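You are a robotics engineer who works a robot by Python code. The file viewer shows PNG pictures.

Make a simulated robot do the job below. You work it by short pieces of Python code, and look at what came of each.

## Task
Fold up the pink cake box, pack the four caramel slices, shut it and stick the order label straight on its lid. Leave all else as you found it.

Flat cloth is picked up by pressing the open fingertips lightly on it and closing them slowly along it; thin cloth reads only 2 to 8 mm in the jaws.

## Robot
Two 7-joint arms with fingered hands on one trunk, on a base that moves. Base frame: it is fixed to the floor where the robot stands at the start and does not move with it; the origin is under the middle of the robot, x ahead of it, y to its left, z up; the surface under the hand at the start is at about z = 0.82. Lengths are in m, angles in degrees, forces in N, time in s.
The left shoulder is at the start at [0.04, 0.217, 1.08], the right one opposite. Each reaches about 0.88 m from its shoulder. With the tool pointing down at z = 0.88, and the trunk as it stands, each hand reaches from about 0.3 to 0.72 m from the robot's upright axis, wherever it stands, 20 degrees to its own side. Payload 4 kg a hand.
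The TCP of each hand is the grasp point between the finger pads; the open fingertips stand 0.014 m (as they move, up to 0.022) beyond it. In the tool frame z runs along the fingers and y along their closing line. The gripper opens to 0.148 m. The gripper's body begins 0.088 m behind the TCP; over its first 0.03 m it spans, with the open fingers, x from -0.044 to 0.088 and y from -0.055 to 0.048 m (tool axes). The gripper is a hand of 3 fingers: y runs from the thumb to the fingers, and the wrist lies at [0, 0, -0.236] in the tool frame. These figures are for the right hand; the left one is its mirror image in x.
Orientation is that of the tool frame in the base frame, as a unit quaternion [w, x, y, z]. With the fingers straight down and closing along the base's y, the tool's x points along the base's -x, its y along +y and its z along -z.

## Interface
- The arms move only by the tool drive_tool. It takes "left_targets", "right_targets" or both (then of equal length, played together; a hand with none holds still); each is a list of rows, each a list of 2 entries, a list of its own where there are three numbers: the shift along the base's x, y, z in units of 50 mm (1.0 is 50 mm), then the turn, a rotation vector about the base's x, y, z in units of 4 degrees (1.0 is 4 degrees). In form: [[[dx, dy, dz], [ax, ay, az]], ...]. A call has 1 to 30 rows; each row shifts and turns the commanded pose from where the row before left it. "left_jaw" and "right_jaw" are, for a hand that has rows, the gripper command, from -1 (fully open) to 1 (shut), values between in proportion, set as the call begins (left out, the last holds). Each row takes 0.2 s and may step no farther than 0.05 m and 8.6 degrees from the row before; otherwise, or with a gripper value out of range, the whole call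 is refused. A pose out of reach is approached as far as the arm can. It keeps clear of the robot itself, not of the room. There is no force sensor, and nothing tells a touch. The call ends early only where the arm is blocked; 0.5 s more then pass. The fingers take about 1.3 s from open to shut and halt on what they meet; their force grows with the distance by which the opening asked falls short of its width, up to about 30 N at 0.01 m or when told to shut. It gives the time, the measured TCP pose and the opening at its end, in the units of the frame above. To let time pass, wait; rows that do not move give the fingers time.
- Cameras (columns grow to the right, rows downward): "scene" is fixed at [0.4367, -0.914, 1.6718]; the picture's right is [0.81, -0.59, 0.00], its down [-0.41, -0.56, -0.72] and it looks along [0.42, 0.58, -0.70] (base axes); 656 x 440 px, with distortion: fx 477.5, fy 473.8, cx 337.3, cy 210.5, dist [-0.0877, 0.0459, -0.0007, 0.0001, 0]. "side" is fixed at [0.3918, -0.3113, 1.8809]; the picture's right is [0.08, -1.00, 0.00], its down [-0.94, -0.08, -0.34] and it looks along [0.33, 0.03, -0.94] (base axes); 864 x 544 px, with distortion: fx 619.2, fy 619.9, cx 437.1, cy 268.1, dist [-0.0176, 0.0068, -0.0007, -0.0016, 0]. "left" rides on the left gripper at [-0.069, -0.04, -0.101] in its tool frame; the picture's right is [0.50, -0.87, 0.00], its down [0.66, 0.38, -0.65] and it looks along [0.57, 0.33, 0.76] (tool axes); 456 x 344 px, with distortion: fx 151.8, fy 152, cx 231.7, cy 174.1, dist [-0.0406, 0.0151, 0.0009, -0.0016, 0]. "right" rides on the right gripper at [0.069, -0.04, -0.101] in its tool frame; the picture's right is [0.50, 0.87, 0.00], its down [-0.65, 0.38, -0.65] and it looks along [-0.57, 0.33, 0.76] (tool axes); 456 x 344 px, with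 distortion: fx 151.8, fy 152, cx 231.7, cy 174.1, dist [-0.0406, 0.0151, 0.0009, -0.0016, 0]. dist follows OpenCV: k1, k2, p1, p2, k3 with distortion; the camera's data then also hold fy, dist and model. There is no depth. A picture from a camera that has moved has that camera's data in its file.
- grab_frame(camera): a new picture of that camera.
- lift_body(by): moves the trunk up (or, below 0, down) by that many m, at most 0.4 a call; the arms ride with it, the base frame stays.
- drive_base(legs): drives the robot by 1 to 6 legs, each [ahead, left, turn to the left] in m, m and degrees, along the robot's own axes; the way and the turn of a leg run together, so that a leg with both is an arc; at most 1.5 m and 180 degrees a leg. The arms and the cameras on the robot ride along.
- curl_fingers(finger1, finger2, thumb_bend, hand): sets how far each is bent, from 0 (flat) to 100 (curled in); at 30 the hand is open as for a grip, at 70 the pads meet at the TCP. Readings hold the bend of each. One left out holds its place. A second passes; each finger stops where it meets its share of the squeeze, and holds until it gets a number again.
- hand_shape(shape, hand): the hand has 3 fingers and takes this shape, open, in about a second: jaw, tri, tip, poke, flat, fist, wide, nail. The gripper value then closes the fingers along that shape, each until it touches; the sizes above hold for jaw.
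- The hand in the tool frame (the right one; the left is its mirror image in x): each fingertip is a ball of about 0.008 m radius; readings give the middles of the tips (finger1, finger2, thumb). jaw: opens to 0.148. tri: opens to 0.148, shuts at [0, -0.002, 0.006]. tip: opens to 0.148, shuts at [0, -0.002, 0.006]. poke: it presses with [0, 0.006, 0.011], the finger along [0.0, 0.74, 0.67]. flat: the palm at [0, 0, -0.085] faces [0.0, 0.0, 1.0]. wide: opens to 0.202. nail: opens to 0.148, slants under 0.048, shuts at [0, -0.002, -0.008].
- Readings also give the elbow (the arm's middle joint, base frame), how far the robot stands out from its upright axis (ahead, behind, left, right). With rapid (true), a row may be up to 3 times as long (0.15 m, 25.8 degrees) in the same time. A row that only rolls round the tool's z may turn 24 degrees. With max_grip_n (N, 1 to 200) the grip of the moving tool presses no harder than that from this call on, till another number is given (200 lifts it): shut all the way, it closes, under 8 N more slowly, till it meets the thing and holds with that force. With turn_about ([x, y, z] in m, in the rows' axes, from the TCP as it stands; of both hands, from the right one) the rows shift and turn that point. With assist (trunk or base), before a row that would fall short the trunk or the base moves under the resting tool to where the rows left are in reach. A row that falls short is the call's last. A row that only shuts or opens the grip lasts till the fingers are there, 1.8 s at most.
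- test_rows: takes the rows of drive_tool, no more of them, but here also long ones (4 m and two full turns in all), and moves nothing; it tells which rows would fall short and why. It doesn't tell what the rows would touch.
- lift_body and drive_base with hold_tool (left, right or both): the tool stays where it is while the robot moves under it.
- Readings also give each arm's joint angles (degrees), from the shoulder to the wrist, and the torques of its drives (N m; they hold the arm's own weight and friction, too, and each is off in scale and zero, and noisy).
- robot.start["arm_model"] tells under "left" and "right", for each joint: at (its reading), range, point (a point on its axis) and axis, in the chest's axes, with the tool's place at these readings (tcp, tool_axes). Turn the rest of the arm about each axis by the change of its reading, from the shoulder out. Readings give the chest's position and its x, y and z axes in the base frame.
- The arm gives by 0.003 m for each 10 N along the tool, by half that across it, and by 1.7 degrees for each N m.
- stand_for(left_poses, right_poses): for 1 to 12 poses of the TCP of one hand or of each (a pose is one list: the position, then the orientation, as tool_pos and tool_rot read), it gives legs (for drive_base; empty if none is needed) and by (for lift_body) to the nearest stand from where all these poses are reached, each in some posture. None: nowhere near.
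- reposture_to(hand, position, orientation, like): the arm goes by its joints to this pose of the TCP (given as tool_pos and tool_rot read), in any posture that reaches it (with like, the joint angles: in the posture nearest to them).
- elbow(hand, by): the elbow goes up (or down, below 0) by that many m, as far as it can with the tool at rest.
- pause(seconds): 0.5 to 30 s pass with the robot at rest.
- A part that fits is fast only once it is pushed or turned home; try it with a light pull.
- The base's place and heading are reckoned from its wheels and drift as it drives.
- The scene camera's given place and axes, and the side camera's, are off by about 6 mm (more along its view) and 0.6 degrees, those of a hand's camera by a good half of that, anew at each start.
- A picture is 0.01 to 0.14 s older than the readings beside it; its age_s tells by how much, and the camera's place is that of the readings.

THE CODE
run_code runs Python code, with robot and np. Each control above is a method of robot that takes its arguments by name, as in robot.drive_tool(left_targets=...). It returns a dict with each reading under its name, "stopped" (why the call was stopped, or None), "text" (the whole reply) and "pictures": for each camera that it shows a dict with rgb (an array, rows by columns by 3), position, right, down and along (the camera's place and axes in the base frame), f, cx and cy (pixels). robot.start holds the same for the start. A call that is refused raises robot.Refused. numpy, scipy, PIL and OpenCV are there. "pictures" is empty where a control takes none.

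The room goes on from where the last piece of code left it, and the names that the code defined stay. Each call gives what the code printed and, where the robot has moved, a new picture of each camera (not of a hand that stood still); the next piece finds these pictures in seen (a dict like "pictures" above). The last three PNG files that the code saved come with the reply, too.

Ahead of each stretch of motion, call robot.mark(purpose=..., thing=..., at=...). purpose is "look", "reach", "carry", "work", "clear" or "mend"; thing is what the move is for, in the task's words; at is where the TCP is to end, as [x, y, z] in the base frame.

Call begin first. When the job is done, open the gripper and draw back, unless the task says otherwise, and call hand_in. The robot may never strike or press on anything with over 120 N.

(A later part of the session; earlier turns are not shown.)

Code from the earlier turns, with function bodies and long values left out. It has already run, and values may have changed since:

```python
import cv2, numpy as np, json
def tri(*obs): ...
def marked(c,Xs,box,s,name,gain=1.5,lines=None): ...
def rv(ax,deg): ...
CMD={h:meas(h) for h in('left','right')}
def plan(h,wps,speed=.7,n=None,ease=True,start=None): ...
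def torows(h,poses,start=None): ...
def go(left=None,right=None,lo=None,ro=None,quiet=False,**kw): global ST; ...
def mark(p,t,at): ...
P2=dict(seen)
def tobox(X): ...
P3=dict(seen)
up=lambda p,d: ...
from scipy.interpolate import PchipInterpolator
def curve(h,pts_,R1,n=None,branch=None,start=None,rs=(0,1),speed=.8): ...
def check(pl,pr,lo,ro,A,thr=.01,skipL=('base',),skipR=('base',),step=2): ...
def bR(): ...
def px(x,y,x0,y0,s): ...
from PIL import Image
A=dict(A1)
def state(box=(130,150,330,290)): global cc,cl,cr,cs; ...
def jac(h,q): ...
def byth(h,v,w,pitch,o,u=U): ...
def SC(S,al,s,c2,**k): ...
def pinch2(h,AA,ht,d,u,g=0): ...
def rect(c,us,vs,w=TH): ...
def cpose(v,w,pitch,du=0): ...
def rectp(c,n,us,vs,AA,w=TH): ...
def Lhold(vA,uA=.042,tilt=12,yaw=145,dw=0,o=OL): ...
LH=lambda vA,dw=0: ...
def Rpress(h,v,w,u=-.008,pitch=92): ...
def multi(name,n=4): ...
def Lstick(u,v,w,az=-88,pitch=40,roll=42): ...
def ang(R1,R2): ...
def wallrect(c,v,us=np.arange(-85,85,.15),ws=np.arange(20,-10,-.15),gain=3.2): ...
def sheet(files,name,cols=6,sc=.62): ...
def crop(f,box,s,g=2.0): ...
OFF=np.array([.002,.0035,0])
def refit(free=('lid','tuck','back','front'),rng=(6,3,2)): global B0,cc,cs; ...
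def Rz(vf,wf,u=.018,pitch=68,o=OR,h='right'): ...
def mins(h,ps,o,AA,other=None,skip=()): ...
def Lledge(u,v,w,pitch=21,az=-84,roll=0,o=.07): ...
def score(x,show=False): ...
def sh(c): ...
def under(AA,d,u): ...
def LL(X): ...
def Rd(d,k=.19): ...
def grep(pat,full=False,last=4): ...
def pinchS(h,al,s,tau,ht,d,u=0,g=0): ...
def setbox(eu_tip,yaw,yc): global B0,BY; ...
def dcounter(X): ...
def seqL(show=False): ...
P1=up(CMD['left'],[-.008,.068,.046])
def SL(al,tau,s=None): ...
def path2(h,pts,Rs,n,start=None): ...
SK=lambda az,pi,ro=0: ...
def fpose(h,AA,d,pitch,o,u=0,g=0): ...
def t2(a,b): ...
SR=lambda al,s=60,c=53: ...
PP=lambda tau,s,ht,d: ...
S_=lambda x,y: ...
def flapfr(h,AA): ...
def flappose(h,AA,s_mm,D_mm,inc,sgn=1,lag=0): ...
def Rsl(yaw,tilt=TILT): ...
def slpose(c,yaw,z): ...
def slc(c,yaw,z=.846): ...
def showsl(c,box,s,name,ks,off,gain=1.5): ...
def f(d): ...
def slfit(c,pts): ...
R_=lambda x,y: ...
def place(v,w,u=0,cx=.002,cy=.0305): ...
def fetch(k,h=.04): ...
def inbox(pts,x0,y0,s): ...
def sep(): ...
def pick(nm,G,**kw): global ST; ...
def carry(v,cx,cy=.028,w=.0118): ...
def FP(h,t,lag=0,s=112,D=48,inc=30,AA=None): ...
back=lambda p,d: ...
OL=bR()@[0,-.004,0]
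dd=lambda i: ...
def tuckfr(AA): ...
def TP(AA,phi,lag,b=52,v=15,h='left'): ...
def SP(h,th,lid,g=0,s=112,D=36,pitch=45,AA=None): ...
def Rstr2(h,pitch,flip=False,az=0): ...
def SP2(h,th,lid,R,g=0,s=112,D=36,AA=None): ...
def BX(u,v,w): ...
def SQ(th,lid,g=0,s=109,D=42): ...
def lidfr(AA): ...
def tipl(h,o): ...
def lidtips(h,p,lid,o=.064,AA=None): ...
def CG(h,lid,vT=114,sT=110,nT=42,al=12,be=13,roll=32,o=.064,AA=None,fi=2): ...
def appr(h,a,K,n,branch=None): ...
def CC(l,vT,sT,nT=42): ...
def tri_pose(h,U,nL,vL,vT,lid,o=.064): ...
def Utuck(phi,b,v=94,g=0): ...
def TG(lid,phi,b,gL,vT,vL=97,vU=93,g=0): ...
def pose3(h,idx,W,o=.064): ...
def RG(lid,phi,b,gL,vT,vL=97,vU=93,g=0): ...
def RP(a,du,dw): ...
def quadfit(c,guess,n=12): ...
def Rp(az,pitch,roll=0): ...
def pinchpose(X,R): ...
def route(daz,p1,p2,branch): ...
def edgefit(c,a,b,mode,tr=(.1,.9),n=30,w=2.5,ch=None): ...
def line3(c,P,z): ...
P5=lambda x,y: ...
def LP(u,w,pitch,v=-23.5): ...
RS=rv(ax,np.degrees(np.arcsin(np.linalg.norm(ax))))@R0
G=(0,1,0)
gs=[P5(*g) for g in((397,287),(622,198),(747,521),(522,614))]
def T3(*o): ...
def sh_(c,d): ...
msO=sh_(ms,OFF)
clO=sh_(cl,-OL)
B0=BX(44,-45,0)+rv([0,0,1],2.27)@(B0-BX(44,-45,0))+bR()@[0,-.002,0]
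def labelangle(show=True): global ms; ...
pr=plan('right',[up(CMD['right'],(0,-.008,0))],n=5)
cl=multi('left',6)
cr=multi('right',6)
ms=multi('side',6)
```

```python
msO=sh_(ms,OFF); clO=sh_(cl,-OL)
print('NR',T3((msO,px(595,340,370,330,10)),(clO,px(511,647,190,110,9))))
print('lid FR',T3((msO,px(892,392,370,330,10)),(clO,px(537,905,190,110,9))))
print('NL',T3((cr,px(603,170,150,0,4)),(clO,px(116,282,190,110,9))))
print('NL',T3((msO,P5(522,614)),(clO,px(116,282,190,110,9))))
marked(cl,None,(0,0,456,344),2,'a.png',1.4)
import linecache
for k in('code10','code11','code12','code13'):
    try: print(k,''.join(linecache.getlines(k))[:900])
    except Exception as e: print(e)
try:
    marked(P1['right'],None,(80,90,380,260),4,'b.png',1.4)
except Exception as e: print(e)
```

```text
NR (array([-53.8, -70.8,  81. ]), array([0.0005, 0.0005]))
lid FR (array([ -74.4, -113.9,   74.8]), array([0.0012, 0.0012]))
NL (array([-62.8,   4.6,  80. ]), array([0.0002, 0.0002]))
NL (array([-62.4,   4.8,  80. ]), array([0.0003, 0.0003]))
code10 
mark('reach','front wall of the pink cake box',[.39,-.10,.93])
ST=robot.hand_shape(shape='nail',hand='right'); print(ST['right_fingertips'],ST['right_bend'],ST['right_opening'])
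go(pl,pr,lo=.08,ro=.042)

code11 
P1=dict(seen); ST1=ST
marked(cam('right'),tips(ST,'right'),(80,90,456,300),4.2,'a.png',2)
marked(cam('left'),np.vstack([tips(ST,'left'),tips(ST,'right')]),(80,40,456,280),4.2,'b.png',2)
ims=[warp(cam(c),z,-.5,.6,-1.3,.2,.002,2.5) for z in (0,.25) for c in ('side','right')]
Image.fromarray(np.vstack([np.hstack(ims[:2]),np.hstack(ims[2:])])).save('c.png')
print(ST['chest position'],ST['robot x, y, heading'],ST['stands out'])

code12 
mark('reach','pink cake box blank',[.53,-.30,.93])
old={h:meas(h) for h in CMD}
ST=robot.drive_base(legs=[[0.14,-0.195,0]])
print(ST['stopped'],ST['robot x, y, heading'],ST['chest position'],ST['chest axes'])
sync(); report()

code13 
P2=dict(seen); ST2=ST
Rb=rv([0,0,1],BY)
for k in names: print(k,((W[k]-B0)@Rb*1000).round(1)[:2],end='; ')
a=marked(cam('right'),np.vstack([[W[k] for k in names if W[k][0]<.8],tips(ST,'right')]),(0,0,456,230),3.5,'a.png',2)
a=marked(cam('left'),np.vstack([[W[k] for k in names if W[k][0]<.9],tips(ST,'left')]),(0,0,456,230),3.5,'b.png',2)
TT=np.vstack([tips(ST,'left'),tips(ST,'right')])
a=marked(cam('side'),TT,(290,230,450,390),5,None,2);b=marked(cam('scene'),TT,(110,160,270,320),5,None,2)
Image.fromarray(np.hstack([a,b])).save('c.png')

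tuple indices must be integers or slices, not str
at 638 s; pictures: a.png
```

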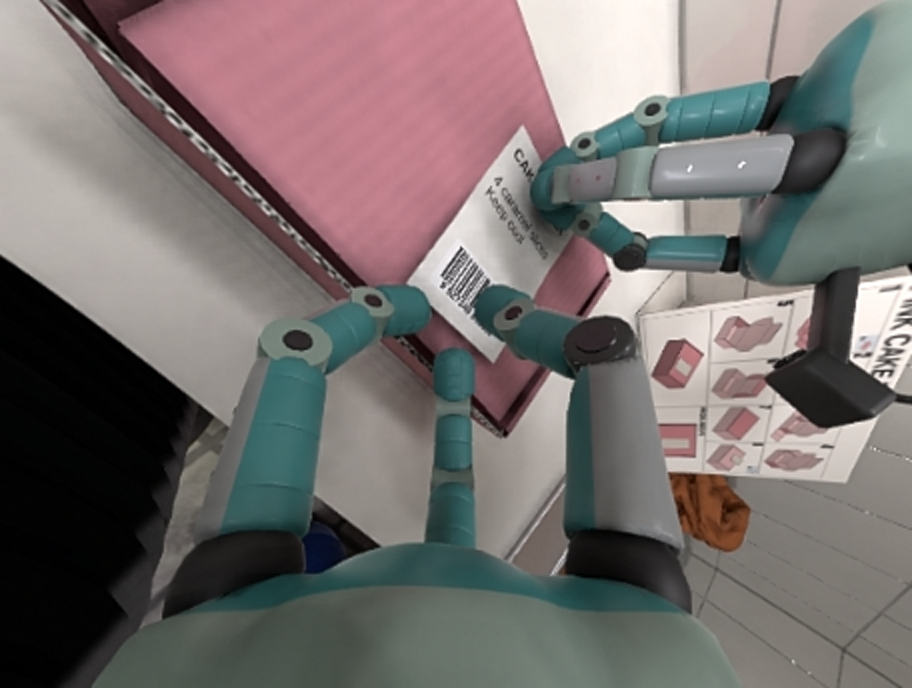

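```python
pics=[]
for k,v in list(globals().items()):
    if isinstance(v,dict) and 'right' in v and isinstance(v['right'],dict) and 'rgb' in v['right']: pics.append(k)
    if isinstance(v,dict) and 'right_fingertips' in v: print(k,v.get('time'),v['right_fingertips'],v['right_bend'],v['right_opening'])
print(pics)
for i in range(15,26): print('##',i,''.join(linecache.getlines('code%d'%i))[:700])
```

```text
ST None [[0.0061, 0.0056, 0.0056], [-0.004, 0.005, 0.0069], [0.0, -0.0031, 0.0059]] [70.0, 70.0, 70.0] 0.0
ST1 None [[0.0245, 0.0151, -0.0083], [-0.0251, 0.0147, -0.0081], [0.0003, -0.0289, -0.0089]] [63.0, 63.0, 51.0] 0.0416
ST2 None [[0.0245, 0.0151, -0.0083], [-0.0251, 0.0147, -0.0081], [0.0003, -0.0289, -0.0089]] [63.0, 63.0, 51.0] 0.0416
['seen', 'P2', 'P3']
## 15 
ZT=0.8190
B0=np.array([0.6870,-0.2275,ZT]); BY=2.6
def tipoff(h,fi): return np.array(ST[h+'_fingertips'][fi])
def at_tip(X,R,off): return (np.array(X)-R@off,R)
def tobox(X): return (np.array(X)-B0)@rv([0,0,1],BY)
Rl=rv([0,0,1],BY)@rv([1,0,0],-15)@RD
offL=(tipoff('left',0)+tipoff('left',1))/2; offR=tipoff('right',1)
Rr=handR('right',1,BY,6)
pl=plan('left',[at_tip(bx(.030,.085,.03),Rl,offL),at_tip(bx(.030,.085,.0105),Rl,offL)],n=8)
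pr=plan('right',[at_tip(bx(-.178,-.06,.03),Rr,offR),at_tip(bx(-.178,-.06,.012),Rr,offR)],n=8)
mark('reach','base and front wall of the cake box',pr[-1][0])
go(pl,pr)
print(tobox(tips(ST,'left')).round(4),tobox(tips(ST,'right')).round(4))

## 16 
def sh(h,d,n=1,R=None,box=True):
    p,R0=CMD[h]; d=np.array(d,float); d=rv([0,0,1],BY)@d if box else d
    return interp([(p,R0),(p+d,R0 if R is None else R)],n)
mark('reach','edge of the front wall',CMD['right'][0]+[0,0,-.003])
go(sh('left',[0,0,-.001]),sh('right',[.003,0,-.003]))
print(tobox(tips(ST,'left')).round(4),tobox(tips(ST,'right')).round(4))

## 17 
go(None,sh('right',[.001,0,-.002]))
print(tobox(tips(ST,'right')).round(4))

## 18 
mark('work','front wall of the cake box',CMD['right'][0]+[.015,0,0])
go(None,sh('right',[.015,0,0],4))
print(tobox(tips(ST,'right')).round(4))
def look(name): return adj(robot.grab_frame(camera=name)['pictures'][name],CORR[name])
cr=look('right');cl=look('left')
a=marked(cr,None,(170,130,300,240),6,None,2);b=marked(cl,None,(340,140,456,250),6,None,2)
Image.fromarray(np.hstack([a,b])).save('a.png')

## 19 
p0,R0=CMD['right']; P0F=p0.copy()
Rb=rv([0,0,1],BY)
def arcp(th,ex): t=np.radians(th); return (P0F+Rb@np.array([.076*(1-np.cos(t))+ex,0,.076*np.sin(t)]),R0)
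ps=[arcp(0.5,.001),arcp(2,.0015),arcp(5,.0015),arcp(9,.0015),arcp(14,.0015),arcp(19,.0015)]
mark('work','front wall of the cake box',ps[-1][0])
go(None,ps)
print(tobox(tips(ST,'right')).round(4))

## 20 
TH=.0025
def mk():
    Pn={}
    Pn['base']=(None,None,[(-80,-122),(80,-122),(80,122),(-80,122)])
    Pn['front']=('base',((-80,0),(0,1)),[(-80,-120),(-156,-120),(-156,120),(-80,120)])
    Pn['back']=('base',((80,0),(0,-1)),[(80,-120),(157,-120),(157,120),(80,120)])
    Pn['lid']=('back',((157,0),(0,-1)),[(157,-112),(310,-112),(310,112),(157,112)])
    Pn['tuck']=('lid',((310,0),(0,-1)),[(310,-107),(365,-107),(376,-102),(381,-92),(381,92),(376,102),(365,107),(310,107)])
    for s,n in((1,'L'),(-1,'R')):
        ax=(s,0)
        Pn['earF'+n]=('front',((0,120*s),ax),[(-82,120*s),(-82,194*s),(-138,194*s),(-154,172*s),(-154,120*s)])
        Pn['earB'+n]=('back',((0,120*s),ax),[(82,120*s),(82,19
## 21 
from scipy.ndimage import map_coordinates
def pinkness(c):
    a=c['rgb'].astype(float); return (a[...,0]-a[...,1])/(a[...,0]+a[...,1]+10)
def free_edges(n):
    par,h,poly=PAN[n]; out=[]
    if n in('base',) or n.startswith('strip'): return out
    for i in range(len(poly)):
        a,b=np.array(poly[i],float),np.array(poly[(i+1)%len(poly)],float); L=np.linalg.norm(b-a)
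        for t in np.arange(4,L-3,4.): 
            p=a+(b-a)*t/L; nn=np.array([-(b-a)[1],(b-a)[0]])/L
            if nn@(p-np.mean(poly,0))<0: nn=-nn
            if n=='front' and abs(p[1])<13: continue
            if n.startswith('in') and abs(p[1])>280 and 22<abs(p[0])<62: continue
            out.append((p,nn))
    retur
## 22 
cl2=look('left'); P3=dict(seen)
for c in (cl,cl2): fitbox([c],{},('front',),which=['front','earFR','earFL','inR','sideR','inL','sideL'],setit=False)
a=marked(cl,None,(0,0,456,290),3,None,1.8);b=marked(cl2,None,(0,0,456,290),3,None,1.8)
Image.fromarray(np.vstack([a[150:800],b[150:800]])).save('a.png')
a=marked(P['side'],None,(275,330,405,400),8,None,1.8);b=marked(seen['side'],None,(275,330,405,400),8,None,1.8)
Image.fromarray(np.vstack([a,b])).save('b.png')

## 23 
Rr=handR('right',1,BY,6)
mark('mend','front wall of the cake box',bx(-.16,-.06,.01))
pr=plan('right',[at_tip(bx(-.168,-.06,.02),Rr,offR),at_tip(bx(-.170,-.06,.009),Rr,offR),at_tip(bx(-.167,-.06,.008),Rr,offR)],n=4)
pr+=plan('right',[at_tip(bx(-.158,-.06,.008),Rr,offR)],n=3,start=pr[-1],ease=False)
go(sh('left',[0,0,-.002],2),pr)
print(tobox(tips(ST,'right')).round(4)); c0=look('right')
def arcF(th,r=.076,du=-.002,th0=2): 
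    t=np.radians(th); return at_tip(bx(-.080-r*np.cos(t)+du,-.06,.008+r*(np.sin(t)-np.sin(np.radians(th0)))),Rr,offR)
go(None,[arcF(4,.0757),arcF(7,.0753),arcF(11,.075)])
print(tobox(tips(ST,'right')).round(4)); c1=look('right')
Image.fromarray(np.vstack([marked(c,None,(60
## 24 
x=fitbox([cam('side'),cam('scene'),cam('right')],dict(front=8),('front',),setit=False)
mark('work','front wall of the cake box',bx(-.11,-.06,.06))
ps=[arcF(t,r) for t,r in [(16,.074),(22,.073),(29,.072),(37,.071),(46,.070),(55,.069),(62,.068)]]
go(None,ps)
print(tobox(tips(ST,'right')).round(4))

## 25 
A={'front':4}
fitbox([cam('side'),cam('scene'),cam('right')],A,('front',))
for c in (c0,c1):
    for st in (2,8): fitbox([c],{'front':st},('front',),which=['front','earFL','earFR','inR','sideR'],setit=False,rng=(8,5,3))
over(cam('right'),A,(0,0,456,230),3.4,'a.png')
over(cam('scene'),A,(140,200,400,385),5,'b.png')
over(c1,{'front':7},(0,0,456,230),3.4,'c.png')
at 638 s; pictures: none, as the robot has not moved
```

```python
marked(P2['right'],None,(90,110,370,260),4,'a.png',2); marked(P3['right'],None,(90,110,370,260),4,'b.png',2)
marked(cr,None,(290,0,400,70),9,'c.png',1.6);
```

```text
at 638 s; pictures: a.png, b.png, c.png
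```

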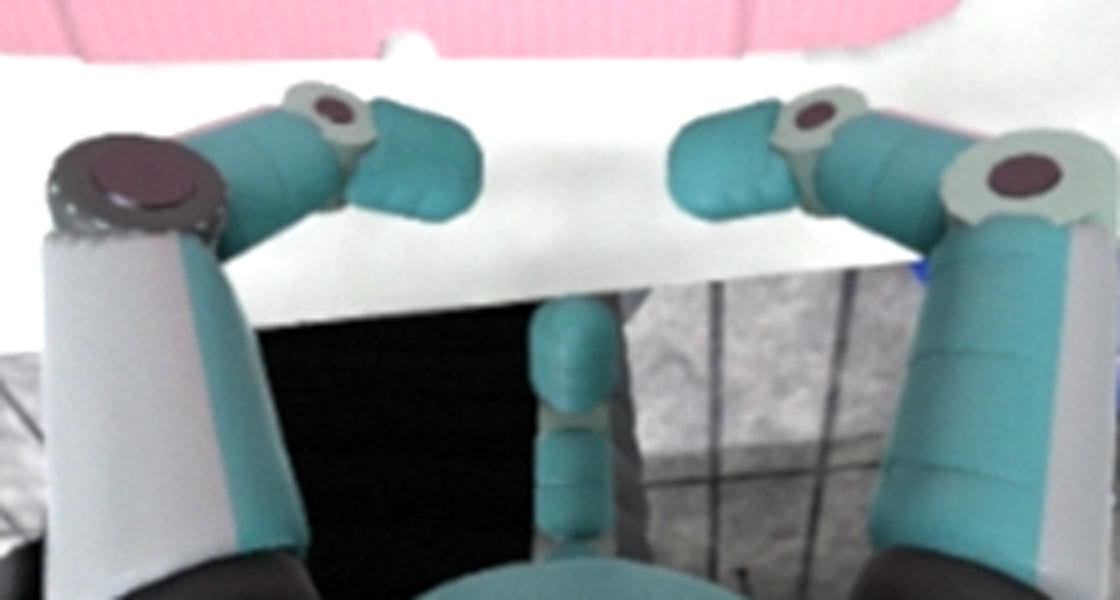

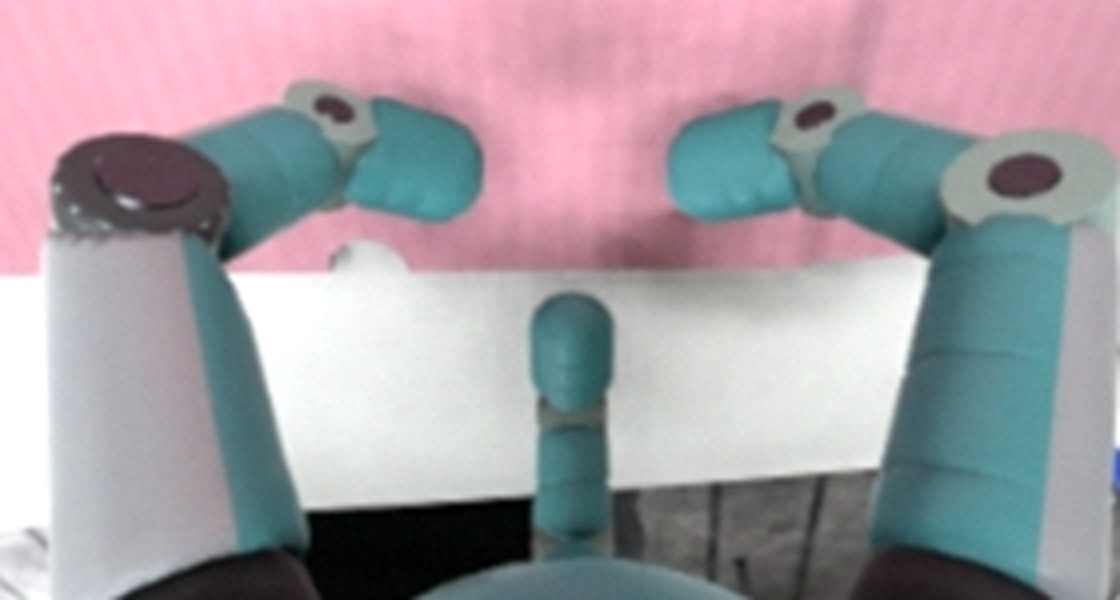

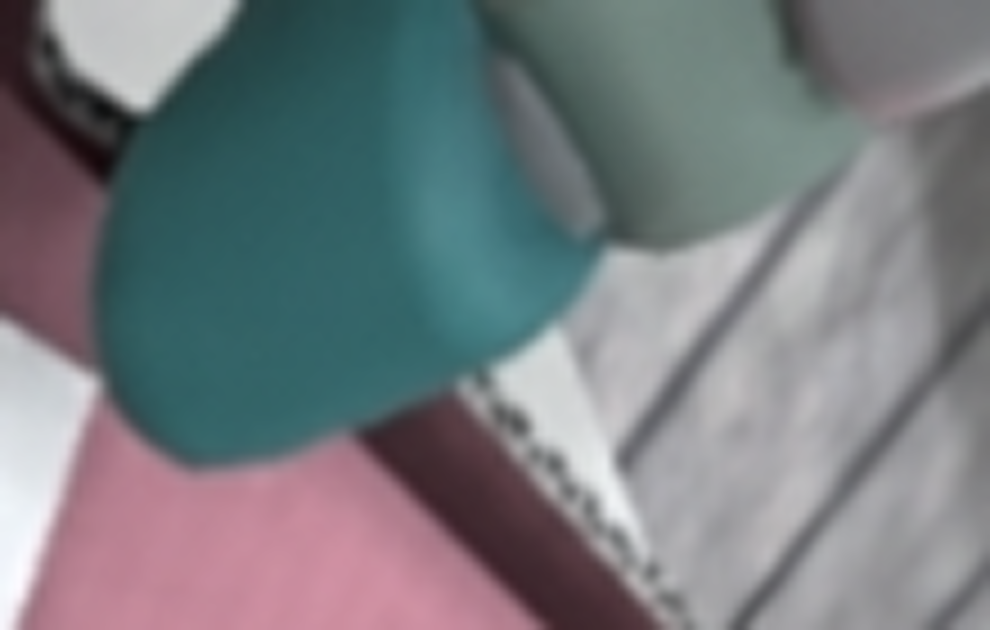

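```python
c=CMD['right']
pr=path2('right',[up(c,(0,.004,.005))[0],up(c,(0,.005,.02))[0]],[c[1]]*2,5)
mark('mend','order label',pr[-1][0])
go(None,pr)
state(); labelangle(); marked(cl,None,(180,50,310,200),7,'b.png',1.4);
```

```text
right pos [ 0.6361 -0.2016  0.932 ] err [0.4 0.1 2.5] ang 0.2 open 0.0 bend [70.0, 70.0, 70.0] q [102.5, 14.4, -99.4, 69.8, -89.5, 109.9, 99.3] 
   tips [[0.0062, 0.0044, 0.0069], [-0.0052, 0.005, 0.0071], [-0.0001, -0.003, 0.0058]] tq [16.15, -0.49, 3.69, -0.55, 0.46, 0.22, 0.02]
L [[-76.8, -3.8, 99.9], [-78.5, -38.6, 99.9], [-56.4, -21.8, 121.6]] [64.0, 63.0, 64.0]
R [[34.2, -16.6, 109.6], [45.1, -16.8, 106.2], [39.3, -24.4, 106.9]] [70.0, 70.0, 70.0]
at 641 s; pictures: scene, right, side, a.png, b.png
```

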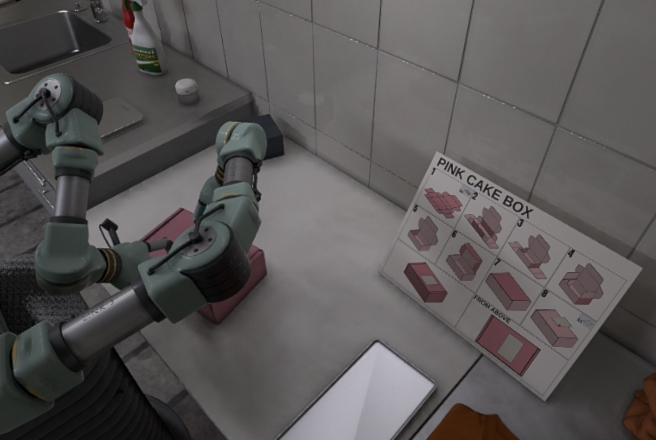

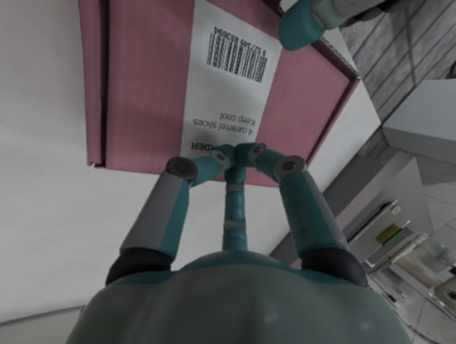

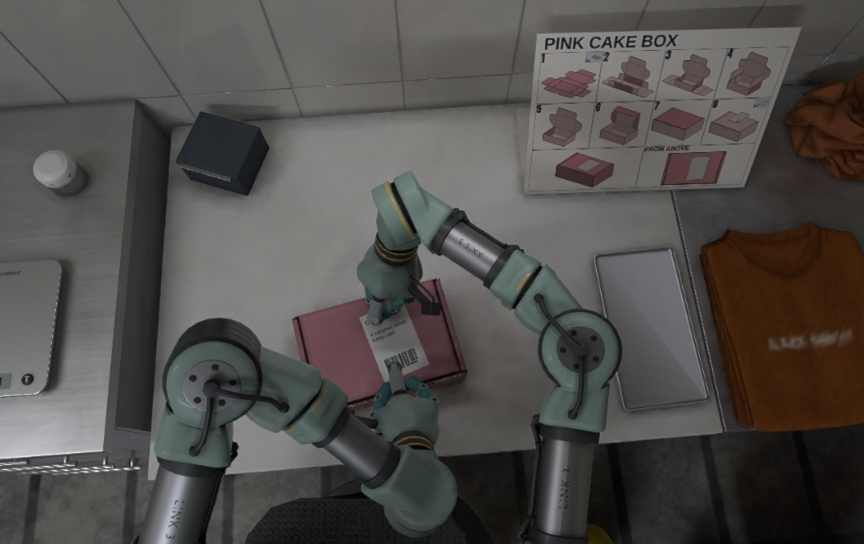

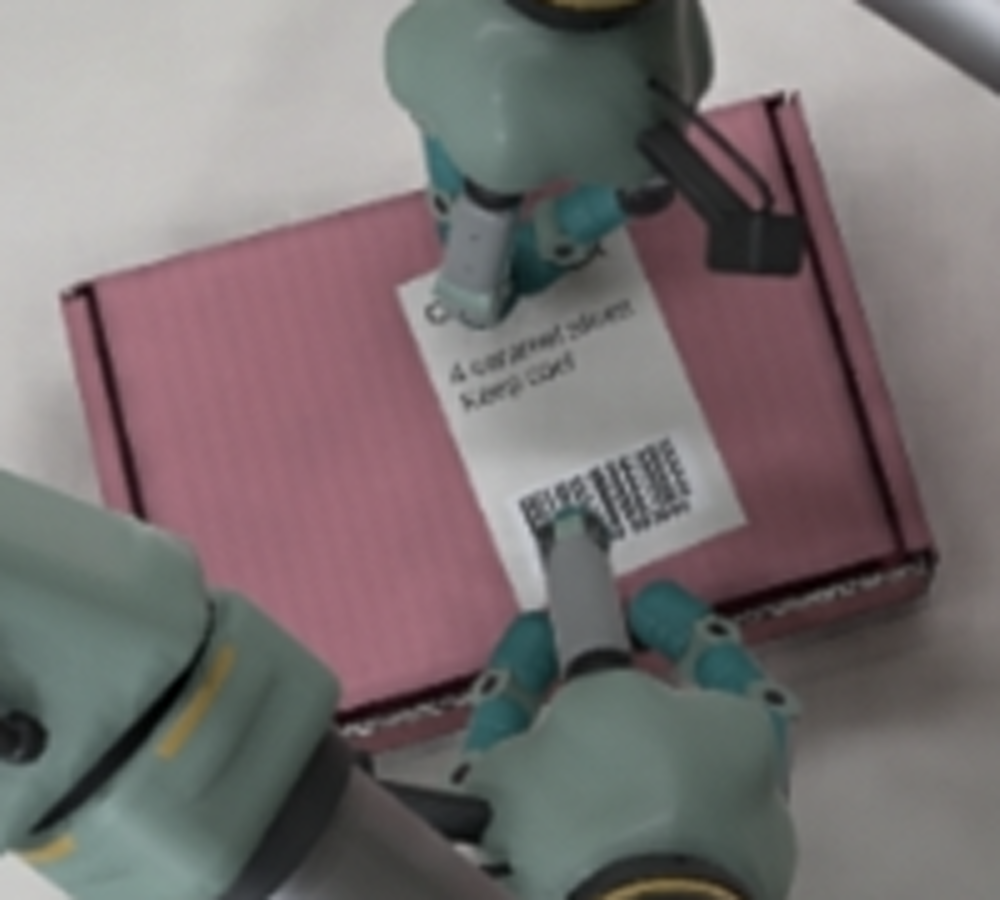

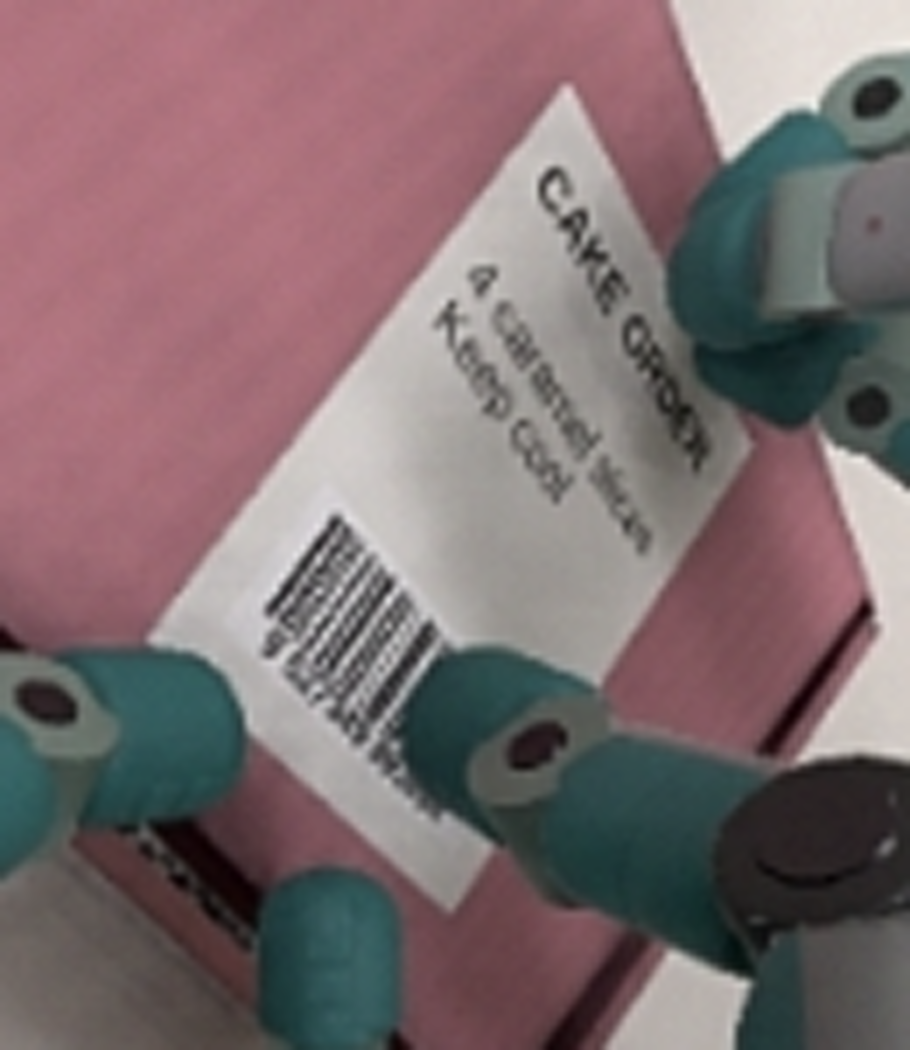

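```python
cl=multi('left',6); cr=multi('right',6); ms=multi('side',6); msO=sh_(ms,OFF); clO=sh_(cl,-OL)
print('NR',T3((msO,P5(747,524)),(clO,px(451,912,180,50,7))))
print('NL',T3((msO,P5(524,617)),(clO,px(145,640,180,50,7))))
print('FL',T3((msO,P5(397,287)),(clO,px(567,83,180,50,7))))
gs=[P5(*g) for g in((397,287),(622,198),(747,524),(524,617))]
print('hinge L',line3(ms,edgefit(ms,P5(95,283),P5(425,190),'edge',ch=(1,-1,0)),.898))
print('left edge',line3(ms,edgefit(ms,gs[0],gs[3],'edge',ch=G,tr=(.03,.95)),.897))
print('right edge',line3(ms,edgefit(ms,gs[1],gs[2],'edge',ch=G,tr=(.2,.95)),.897))
marked(cl,None,(190,110,290,220),9,'a.png',1.5); marked(cr,None,(150,0,390,190),4,'b.png',1.8);
```

```text
NR (array([-54.7, -70.5,  78.6]), array([0.0006, 0.0006]))
NL (array([-63.9,   4.3,  79.1]), array([0.001, 0.001]))
FL (array([50.8, 16.6, 79.2]), array([0.001, 0.001]))
hinge L (np.float64(20.82500811748409), array([80.9, 56.3, 79. ]), np.float64(0.0001))
left edge (np.float64(27.61994555495977), array([-5.2, 11.6, 78. ]), np.float64(0.0001))
right edge (np.float64(27.41232841059943), array([ -6.3, -65.1,  78. ]), np.float64(0.0001))
at 645 s; pictures: a.png, b.png
```

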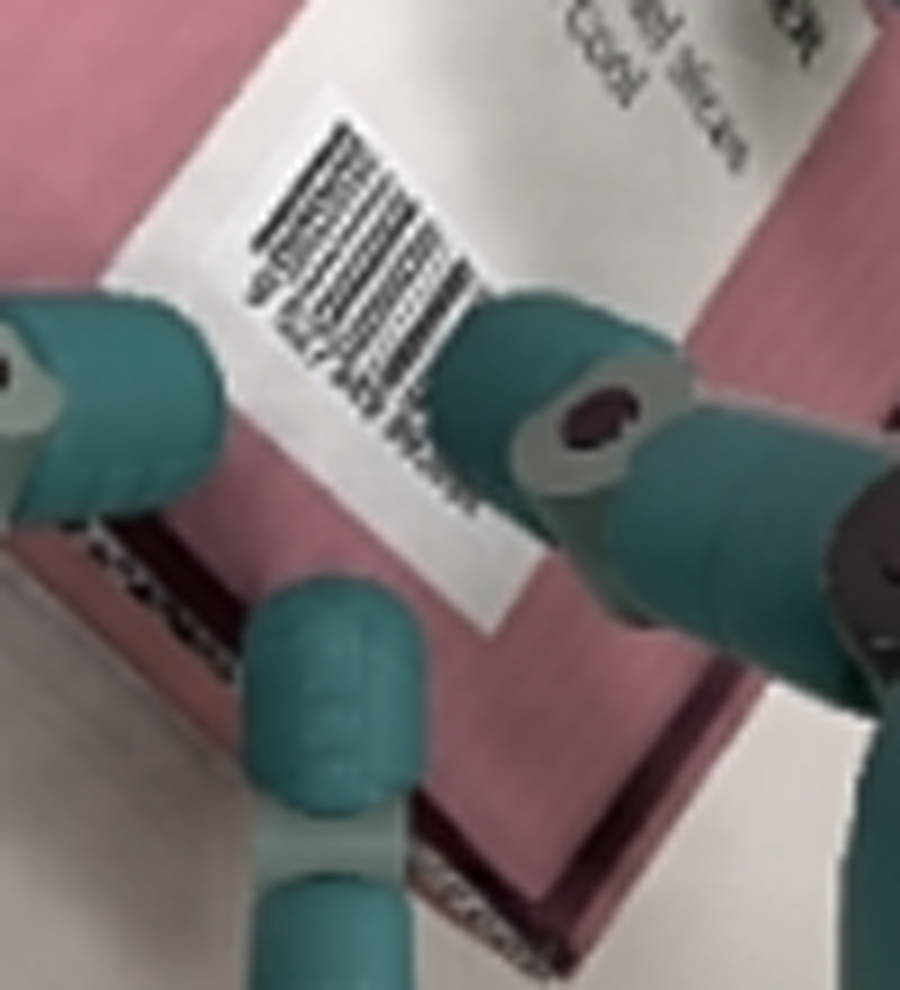

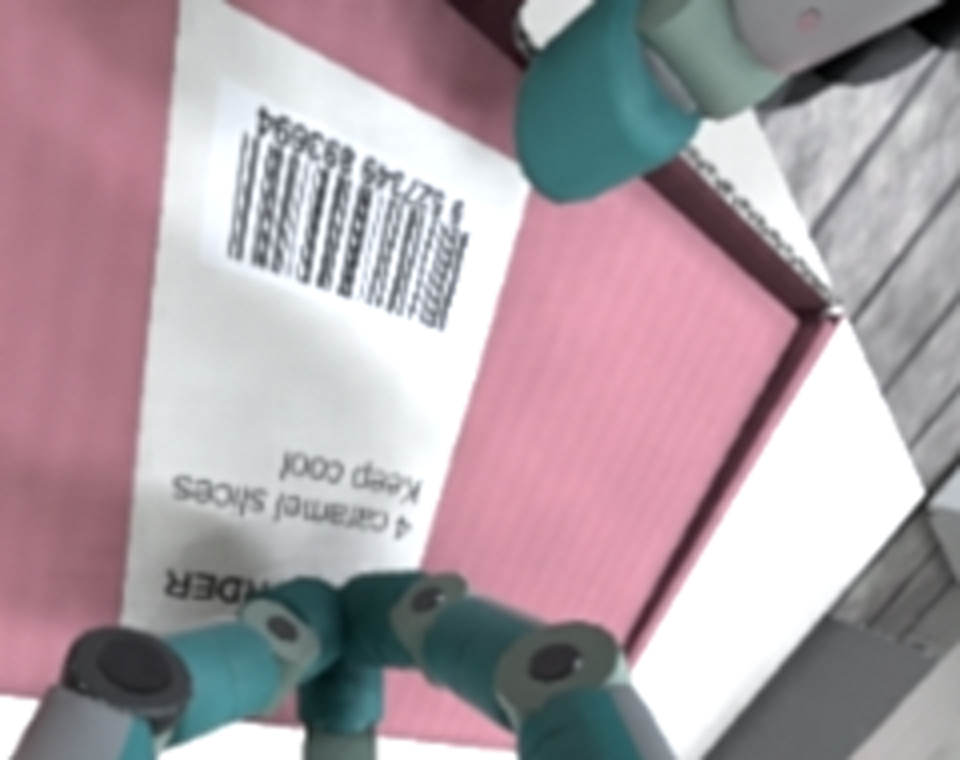

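```python
c=CMD['left']
pl=path2('left',[BX(-70,25,135)+OL,BX(-10,135,185)+OL,np.array([.63,.05,1.03])],[Rp(18,55),Rp(12,62),Rp(5,60)],16)
r0=CMD['right']
pr=[r0]*5+curve('right',[BX(0,-30,112),BX(-40,-40,104),BX(-42,-41,89.5)],RS,n=11)
check([(p-OL,R) for p,R in pl],pr,.05,0,A,thr=.012,step=1,skipR=('base','lid','tuck','back'))
t=robot.test_rows(left_targets=torows('left',pl),right_targets=torows('right',pr))['text']; print(t)
if 'every row' in t:
    mark('mend','order label',pr[-1][0])
    if go(pl,pr,lo=.05):
        go(None,plan('right',[up(CMD['right'],(0,.017,0))],n=6))
state(); labelangle(); marked(cr,None,(100,0,390,220),3,'b.png',1.8);
```

```text
every row is in reach
left fingertips at the last pose, as now bent (base frame): [[0.621, 0.065, 1.019], [0.624, 0.03, 1.019], [0.649, 0.05, 1.034]]
right fingertips at the last pose, as now bent (base frame): [[0.556, -0.245, 0.908], [0.565, -0.241, 0.904], [0.563, -0.251, 0.904]]
left pos [0.6282 0.0461 1.0313] err [-1.8 -3.9  1.3] ang 0.1 open 0.0487 bend [56.0, 56.0, 57.0] q [122.1, 48.3, -101.6, 118.2, -123.1, 96.6, 40.9] 
   tips [[-0.0285, 0.0161, 0.006], [0.0294, 0.0157, 0.006], [0.0002, -0.0326, 0.006]] tq [12.98, -3.12, 6.16, -1.03, -0.08, -0.4, -0.05]
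right pos [ 0.5643 -0.2453  0.9152] err [-0.4  2.6  6.7] ang 0.2 open 0.0 bend [70.0, 70.0, 70.0] q [100.3, 27.2, -95.9, 95.7, -90.2, 101.9, 115.6] 
   tips [[0.0062, 0.0044, 0.0069], [-0.0052, 0.005, 0.0071], [-0.0001, -0.003, 0.0058]] tq [11.21, -1.26, 2.33, 0.23, -0.28, -0.23, 0.09]
right pos [ 0.5586 -0.2324  0.9141] err [-0.  -0.4  5.6] ang 0.3 open 0.0 bend [70.0, 70.0, 70.0] q [100.0, 25.5, -95.3, 95.9, -90.2, 101.3, 118.0] 
   tips [[0.0056, 0.0035, 0.0052], [-0.0052, 0.005, 0.0071], [-0.0001, -0.003, 0.0058]] tq [10.8, -2.36, 2.72, 1.01, 0.17, -0.37, 0.11]
L [[119.9, 241.5, 199.0], [104.3, 185.7, 199.3], [152.6, 202.3, 223.4]] [56.0, 56.0, 57.0]
R [[-48.3, -19.1, 92.8], [-38.3, -18.0, 88.2], [-44.0, -25.6, 89.0]] [70.0, 70.0, 70.0]
at 653 s; pictures: scene, right, left, side, a.png, b.png
```

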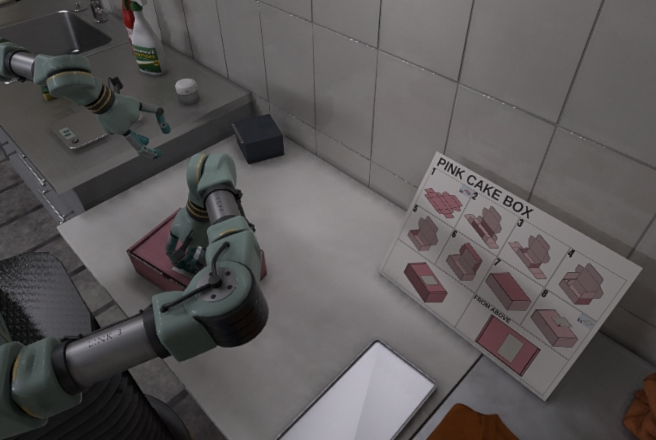

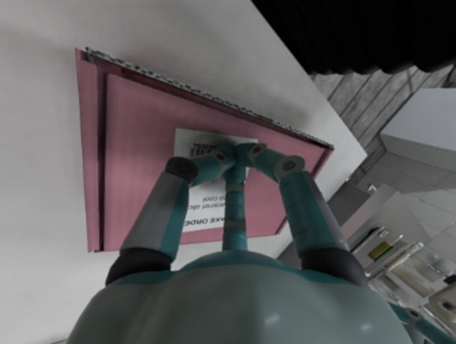

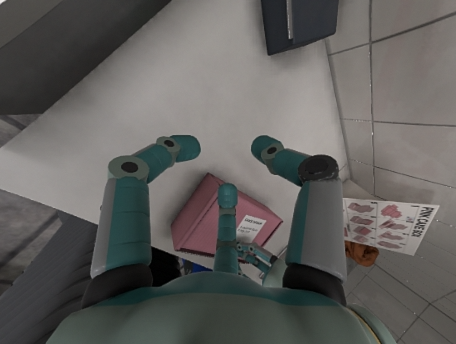

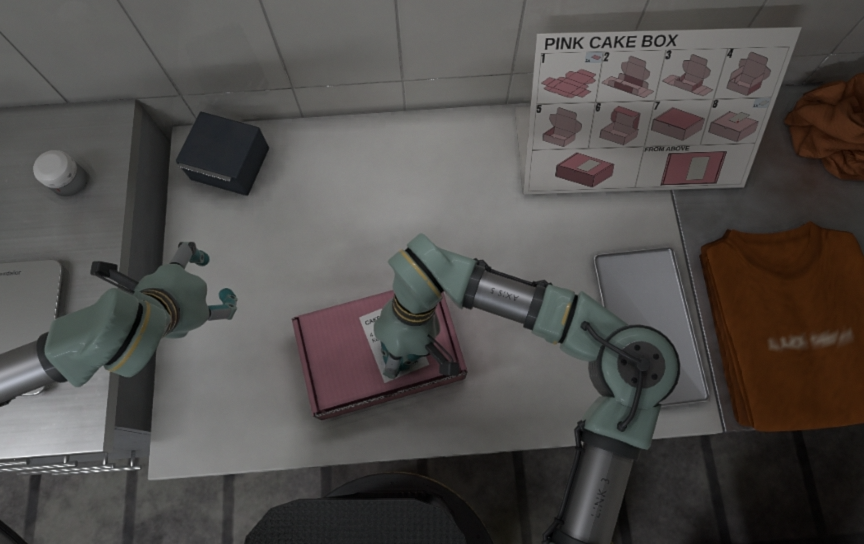

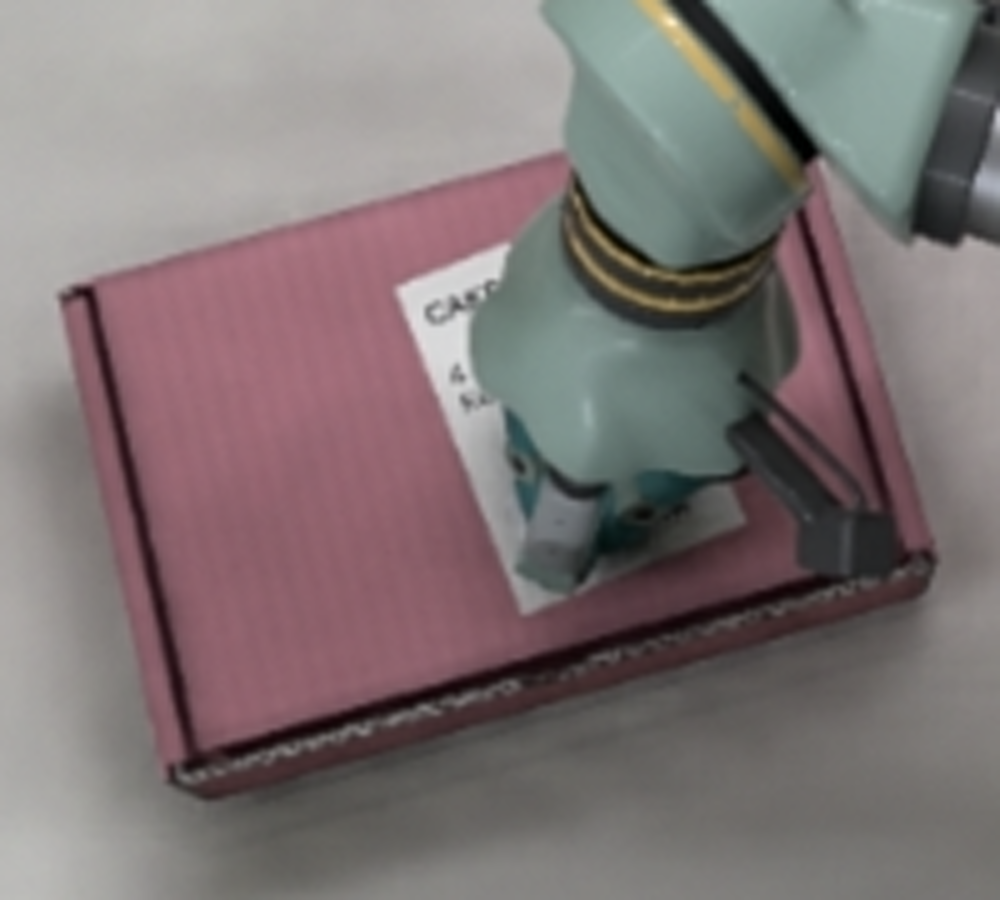

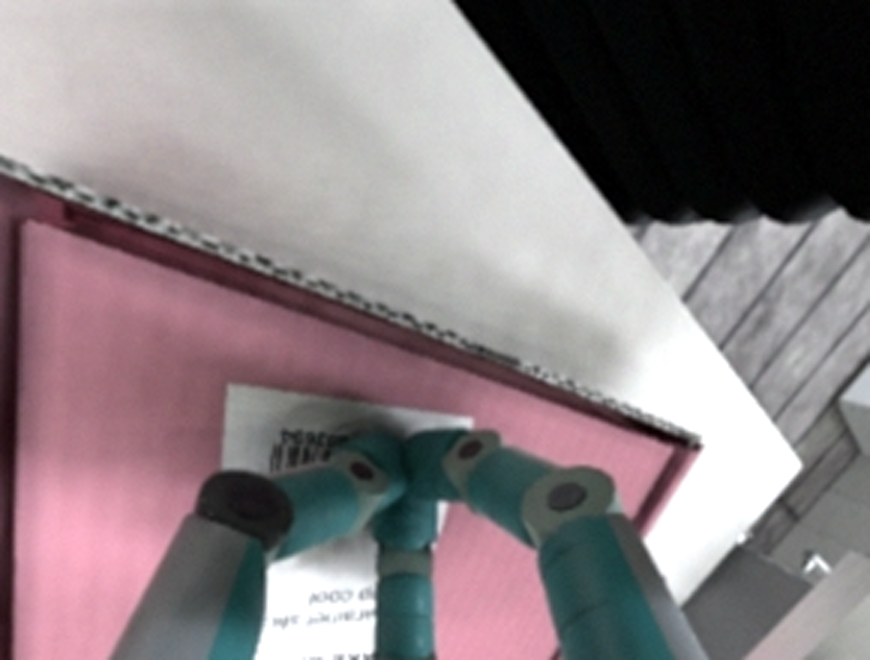

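```python
def LPt(a,b):
    s=np.radians(6.7); u=-2+a*np.cos(s)-b*np.sin(s); v=-27+a*np.sin(s)+b*np.cos(s)
    return BX(u+1,v-1,90+u*.017)
pts_=[LPt(*x) for x in((-44,23),(-25,26),(25,26),(44,22),(44,5),(25,0),(-25,0),(-44,-5),(-44,-22),(-25,-26),(25,-26),(45,-25))]
P=np.vstack([CMD['right'][0]]+pts_); cc_=np.r_[0,np.cumsum(np.linalg.norm(np.diff(P,axis=0),axis=1)**.8)]; f=PchipInterpolator(cc_/cc_[-1],P)
pr=[(f(t),RS) for t in np.arange(1,29)/28]
t=robot.test_rows(right_targets=torows('right',pr))['text']; print(t)
if 'every row' in t:
    mark('work','order label',pr[-1][0]); go(None,pr)
state(); labelangle();
```

```text
every row is in reach
right fingertips at the last pose, as now bent (base frame): [[0.641, -0.219, 0.91], [0.65, -0.215, 0.905], [0.648, -0.225, 0.905]]
right pos [ 0.6481 -0.2206  0.9163] err [-1.7  1.8  6.5] ang 0.1 open 0.0 bend [70.0, 70.0, 70.0] q [101.0, 15.8, -101.1, 67.6, -90.0, 110.0, 95.1] 
   tips [[0.0063, 0.0049, 0.0066], [-0.0033, 0.006, 0.0069], [0.0006, -0.0041, 0.0054]] tq [13.31, -1.02, 2.18, -0.91, -0.62, -0.92, 0.03]
L [[119.3, 243.3, 199.3], [103.8, 187.5, 199.5], [151.9, 204.1, 223.8]] [56.0, 56.0, 57.0]
R [[38.7, -38.2, 94.3], [47.9, -37.8, 91.5], [43.0, -47.6, 91.5]] [70.0, 70.0, 70.0]
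at 659 s; pictures: scene, right, side, a.png
```

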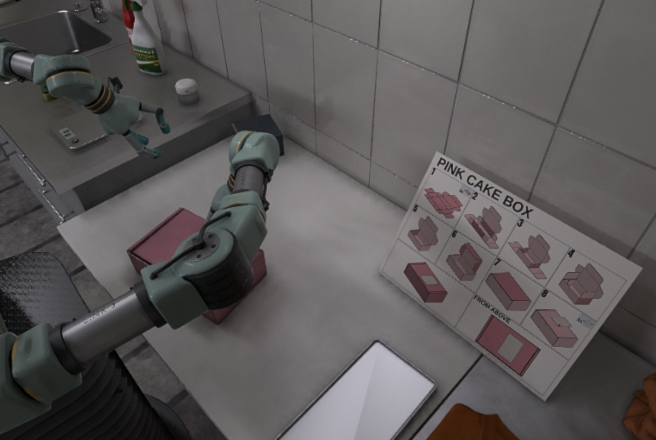

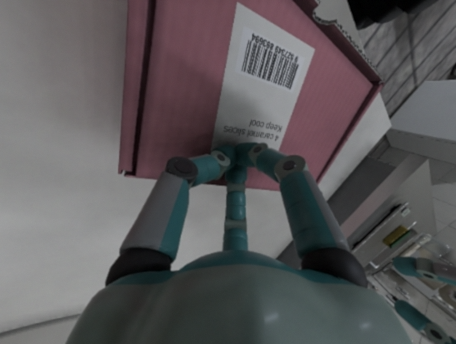

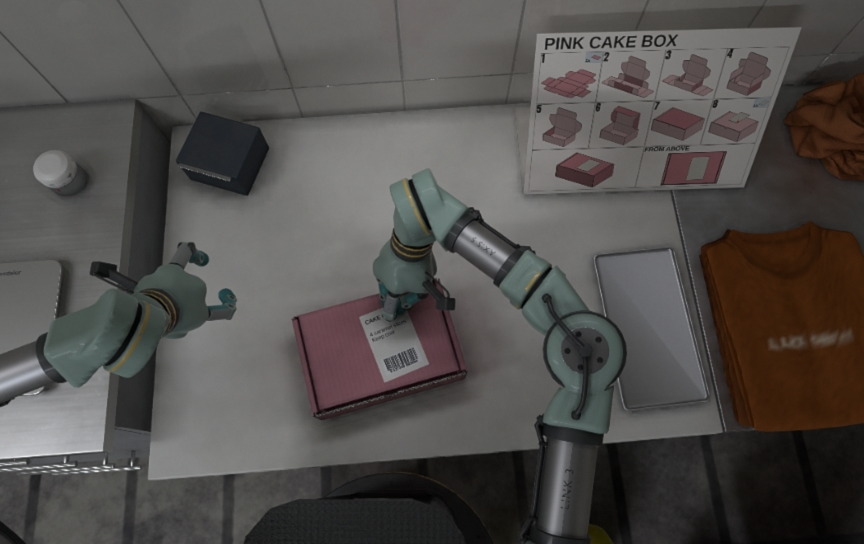

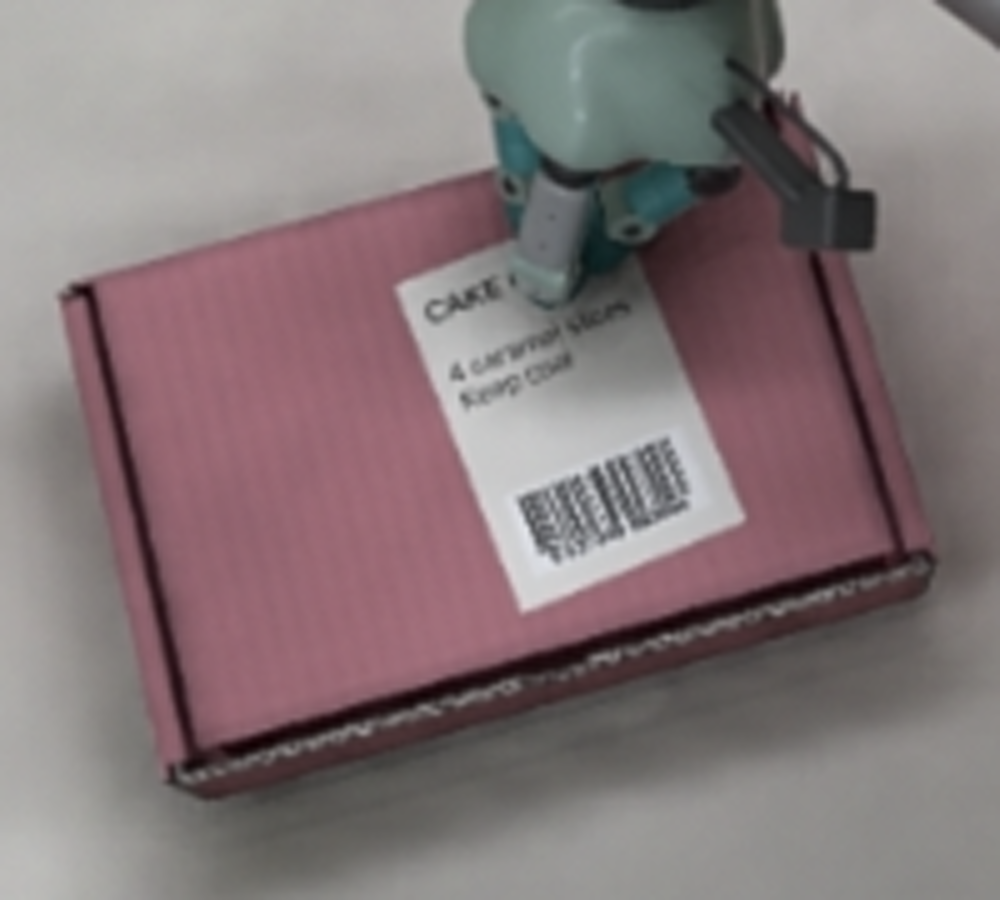

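```python
c=CMD['right']; endR=np.array([.63,-.44,1.06])
mark('clear','cake box',endR)
go(None,plan('right',[up(c,(0,-.008,.045))],n=3),quiet=True)
pr=curve('right',[BX(30,-130,195),endR],RS,n=9)
pl=plan('left',[(CMD['left'][0]+[0,.02,.03],CMD['left'][1])],n=9)
go(pl,pr,lo=.148,ro=.148)
state()
ms=multi('side',6); mc=multi('scene',6)
marked(ms,None,(280,260,480,440),5,'a.png',1.5); marked(mc,None,(110,190,280,340),6,'b.png',1.6)
s0=robot.start['pictures']
Image.fromarray(np.vstack([s0['side']['rgb'],np.clip(ms['rgb'],0,255).astype(np.uint8)])).save('c.png')
```

```text
left pos [0.6281 0.0686 1.0593] err [-1.9 -1.4 -0.7] ang 0.1 open 0.1477 bend [30.0, 30.0, 30.0] q [125.6, 50.4, -101.3, 114.8, -120.3, 98.7, 34.0] 
   tips [[-0.0702, 0.0411, 0.006], [0.0708, 0.041, 0.0066], [0.0003, -0.0821, 0.0058]] tq [12.31, -2.97, 5.83, -0.58, -0.13, -0.53, -0.11]
right pos [ 0.6294 -0.4397  1.0601] err [-0.6  0.3  0.1] ang 0.1 open 0.1478 bend [30.0, 30.0, 30.0] q [123.7, 37.8, -115.1, 71.6, -94.3, 134.9, 63.6] 
   tips [[0.071, 0.0409, 0.0065], [-0.0715, 0.0409, 0.0053], [0.0003, -0.082, 0.0054]] tq [13.14, -3.9, 3.47, -1.48, 0.32, 0.2, 0.03]
L [[118.1, 308.5, 214.6], [79.8, 172.8, 214.1], [201.2, 211.4, 276.4]] [30.0, 30.0, 30.0]
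R [[-112.9, -196.8, 266.4], [23.0, -208.2, 225.1], [-64.4, -320.1, 215.9]] [30.0, 30.0, 30.0]
at 663 s; pictures: scene, right, left, side, a.png, b.png, c.png
```

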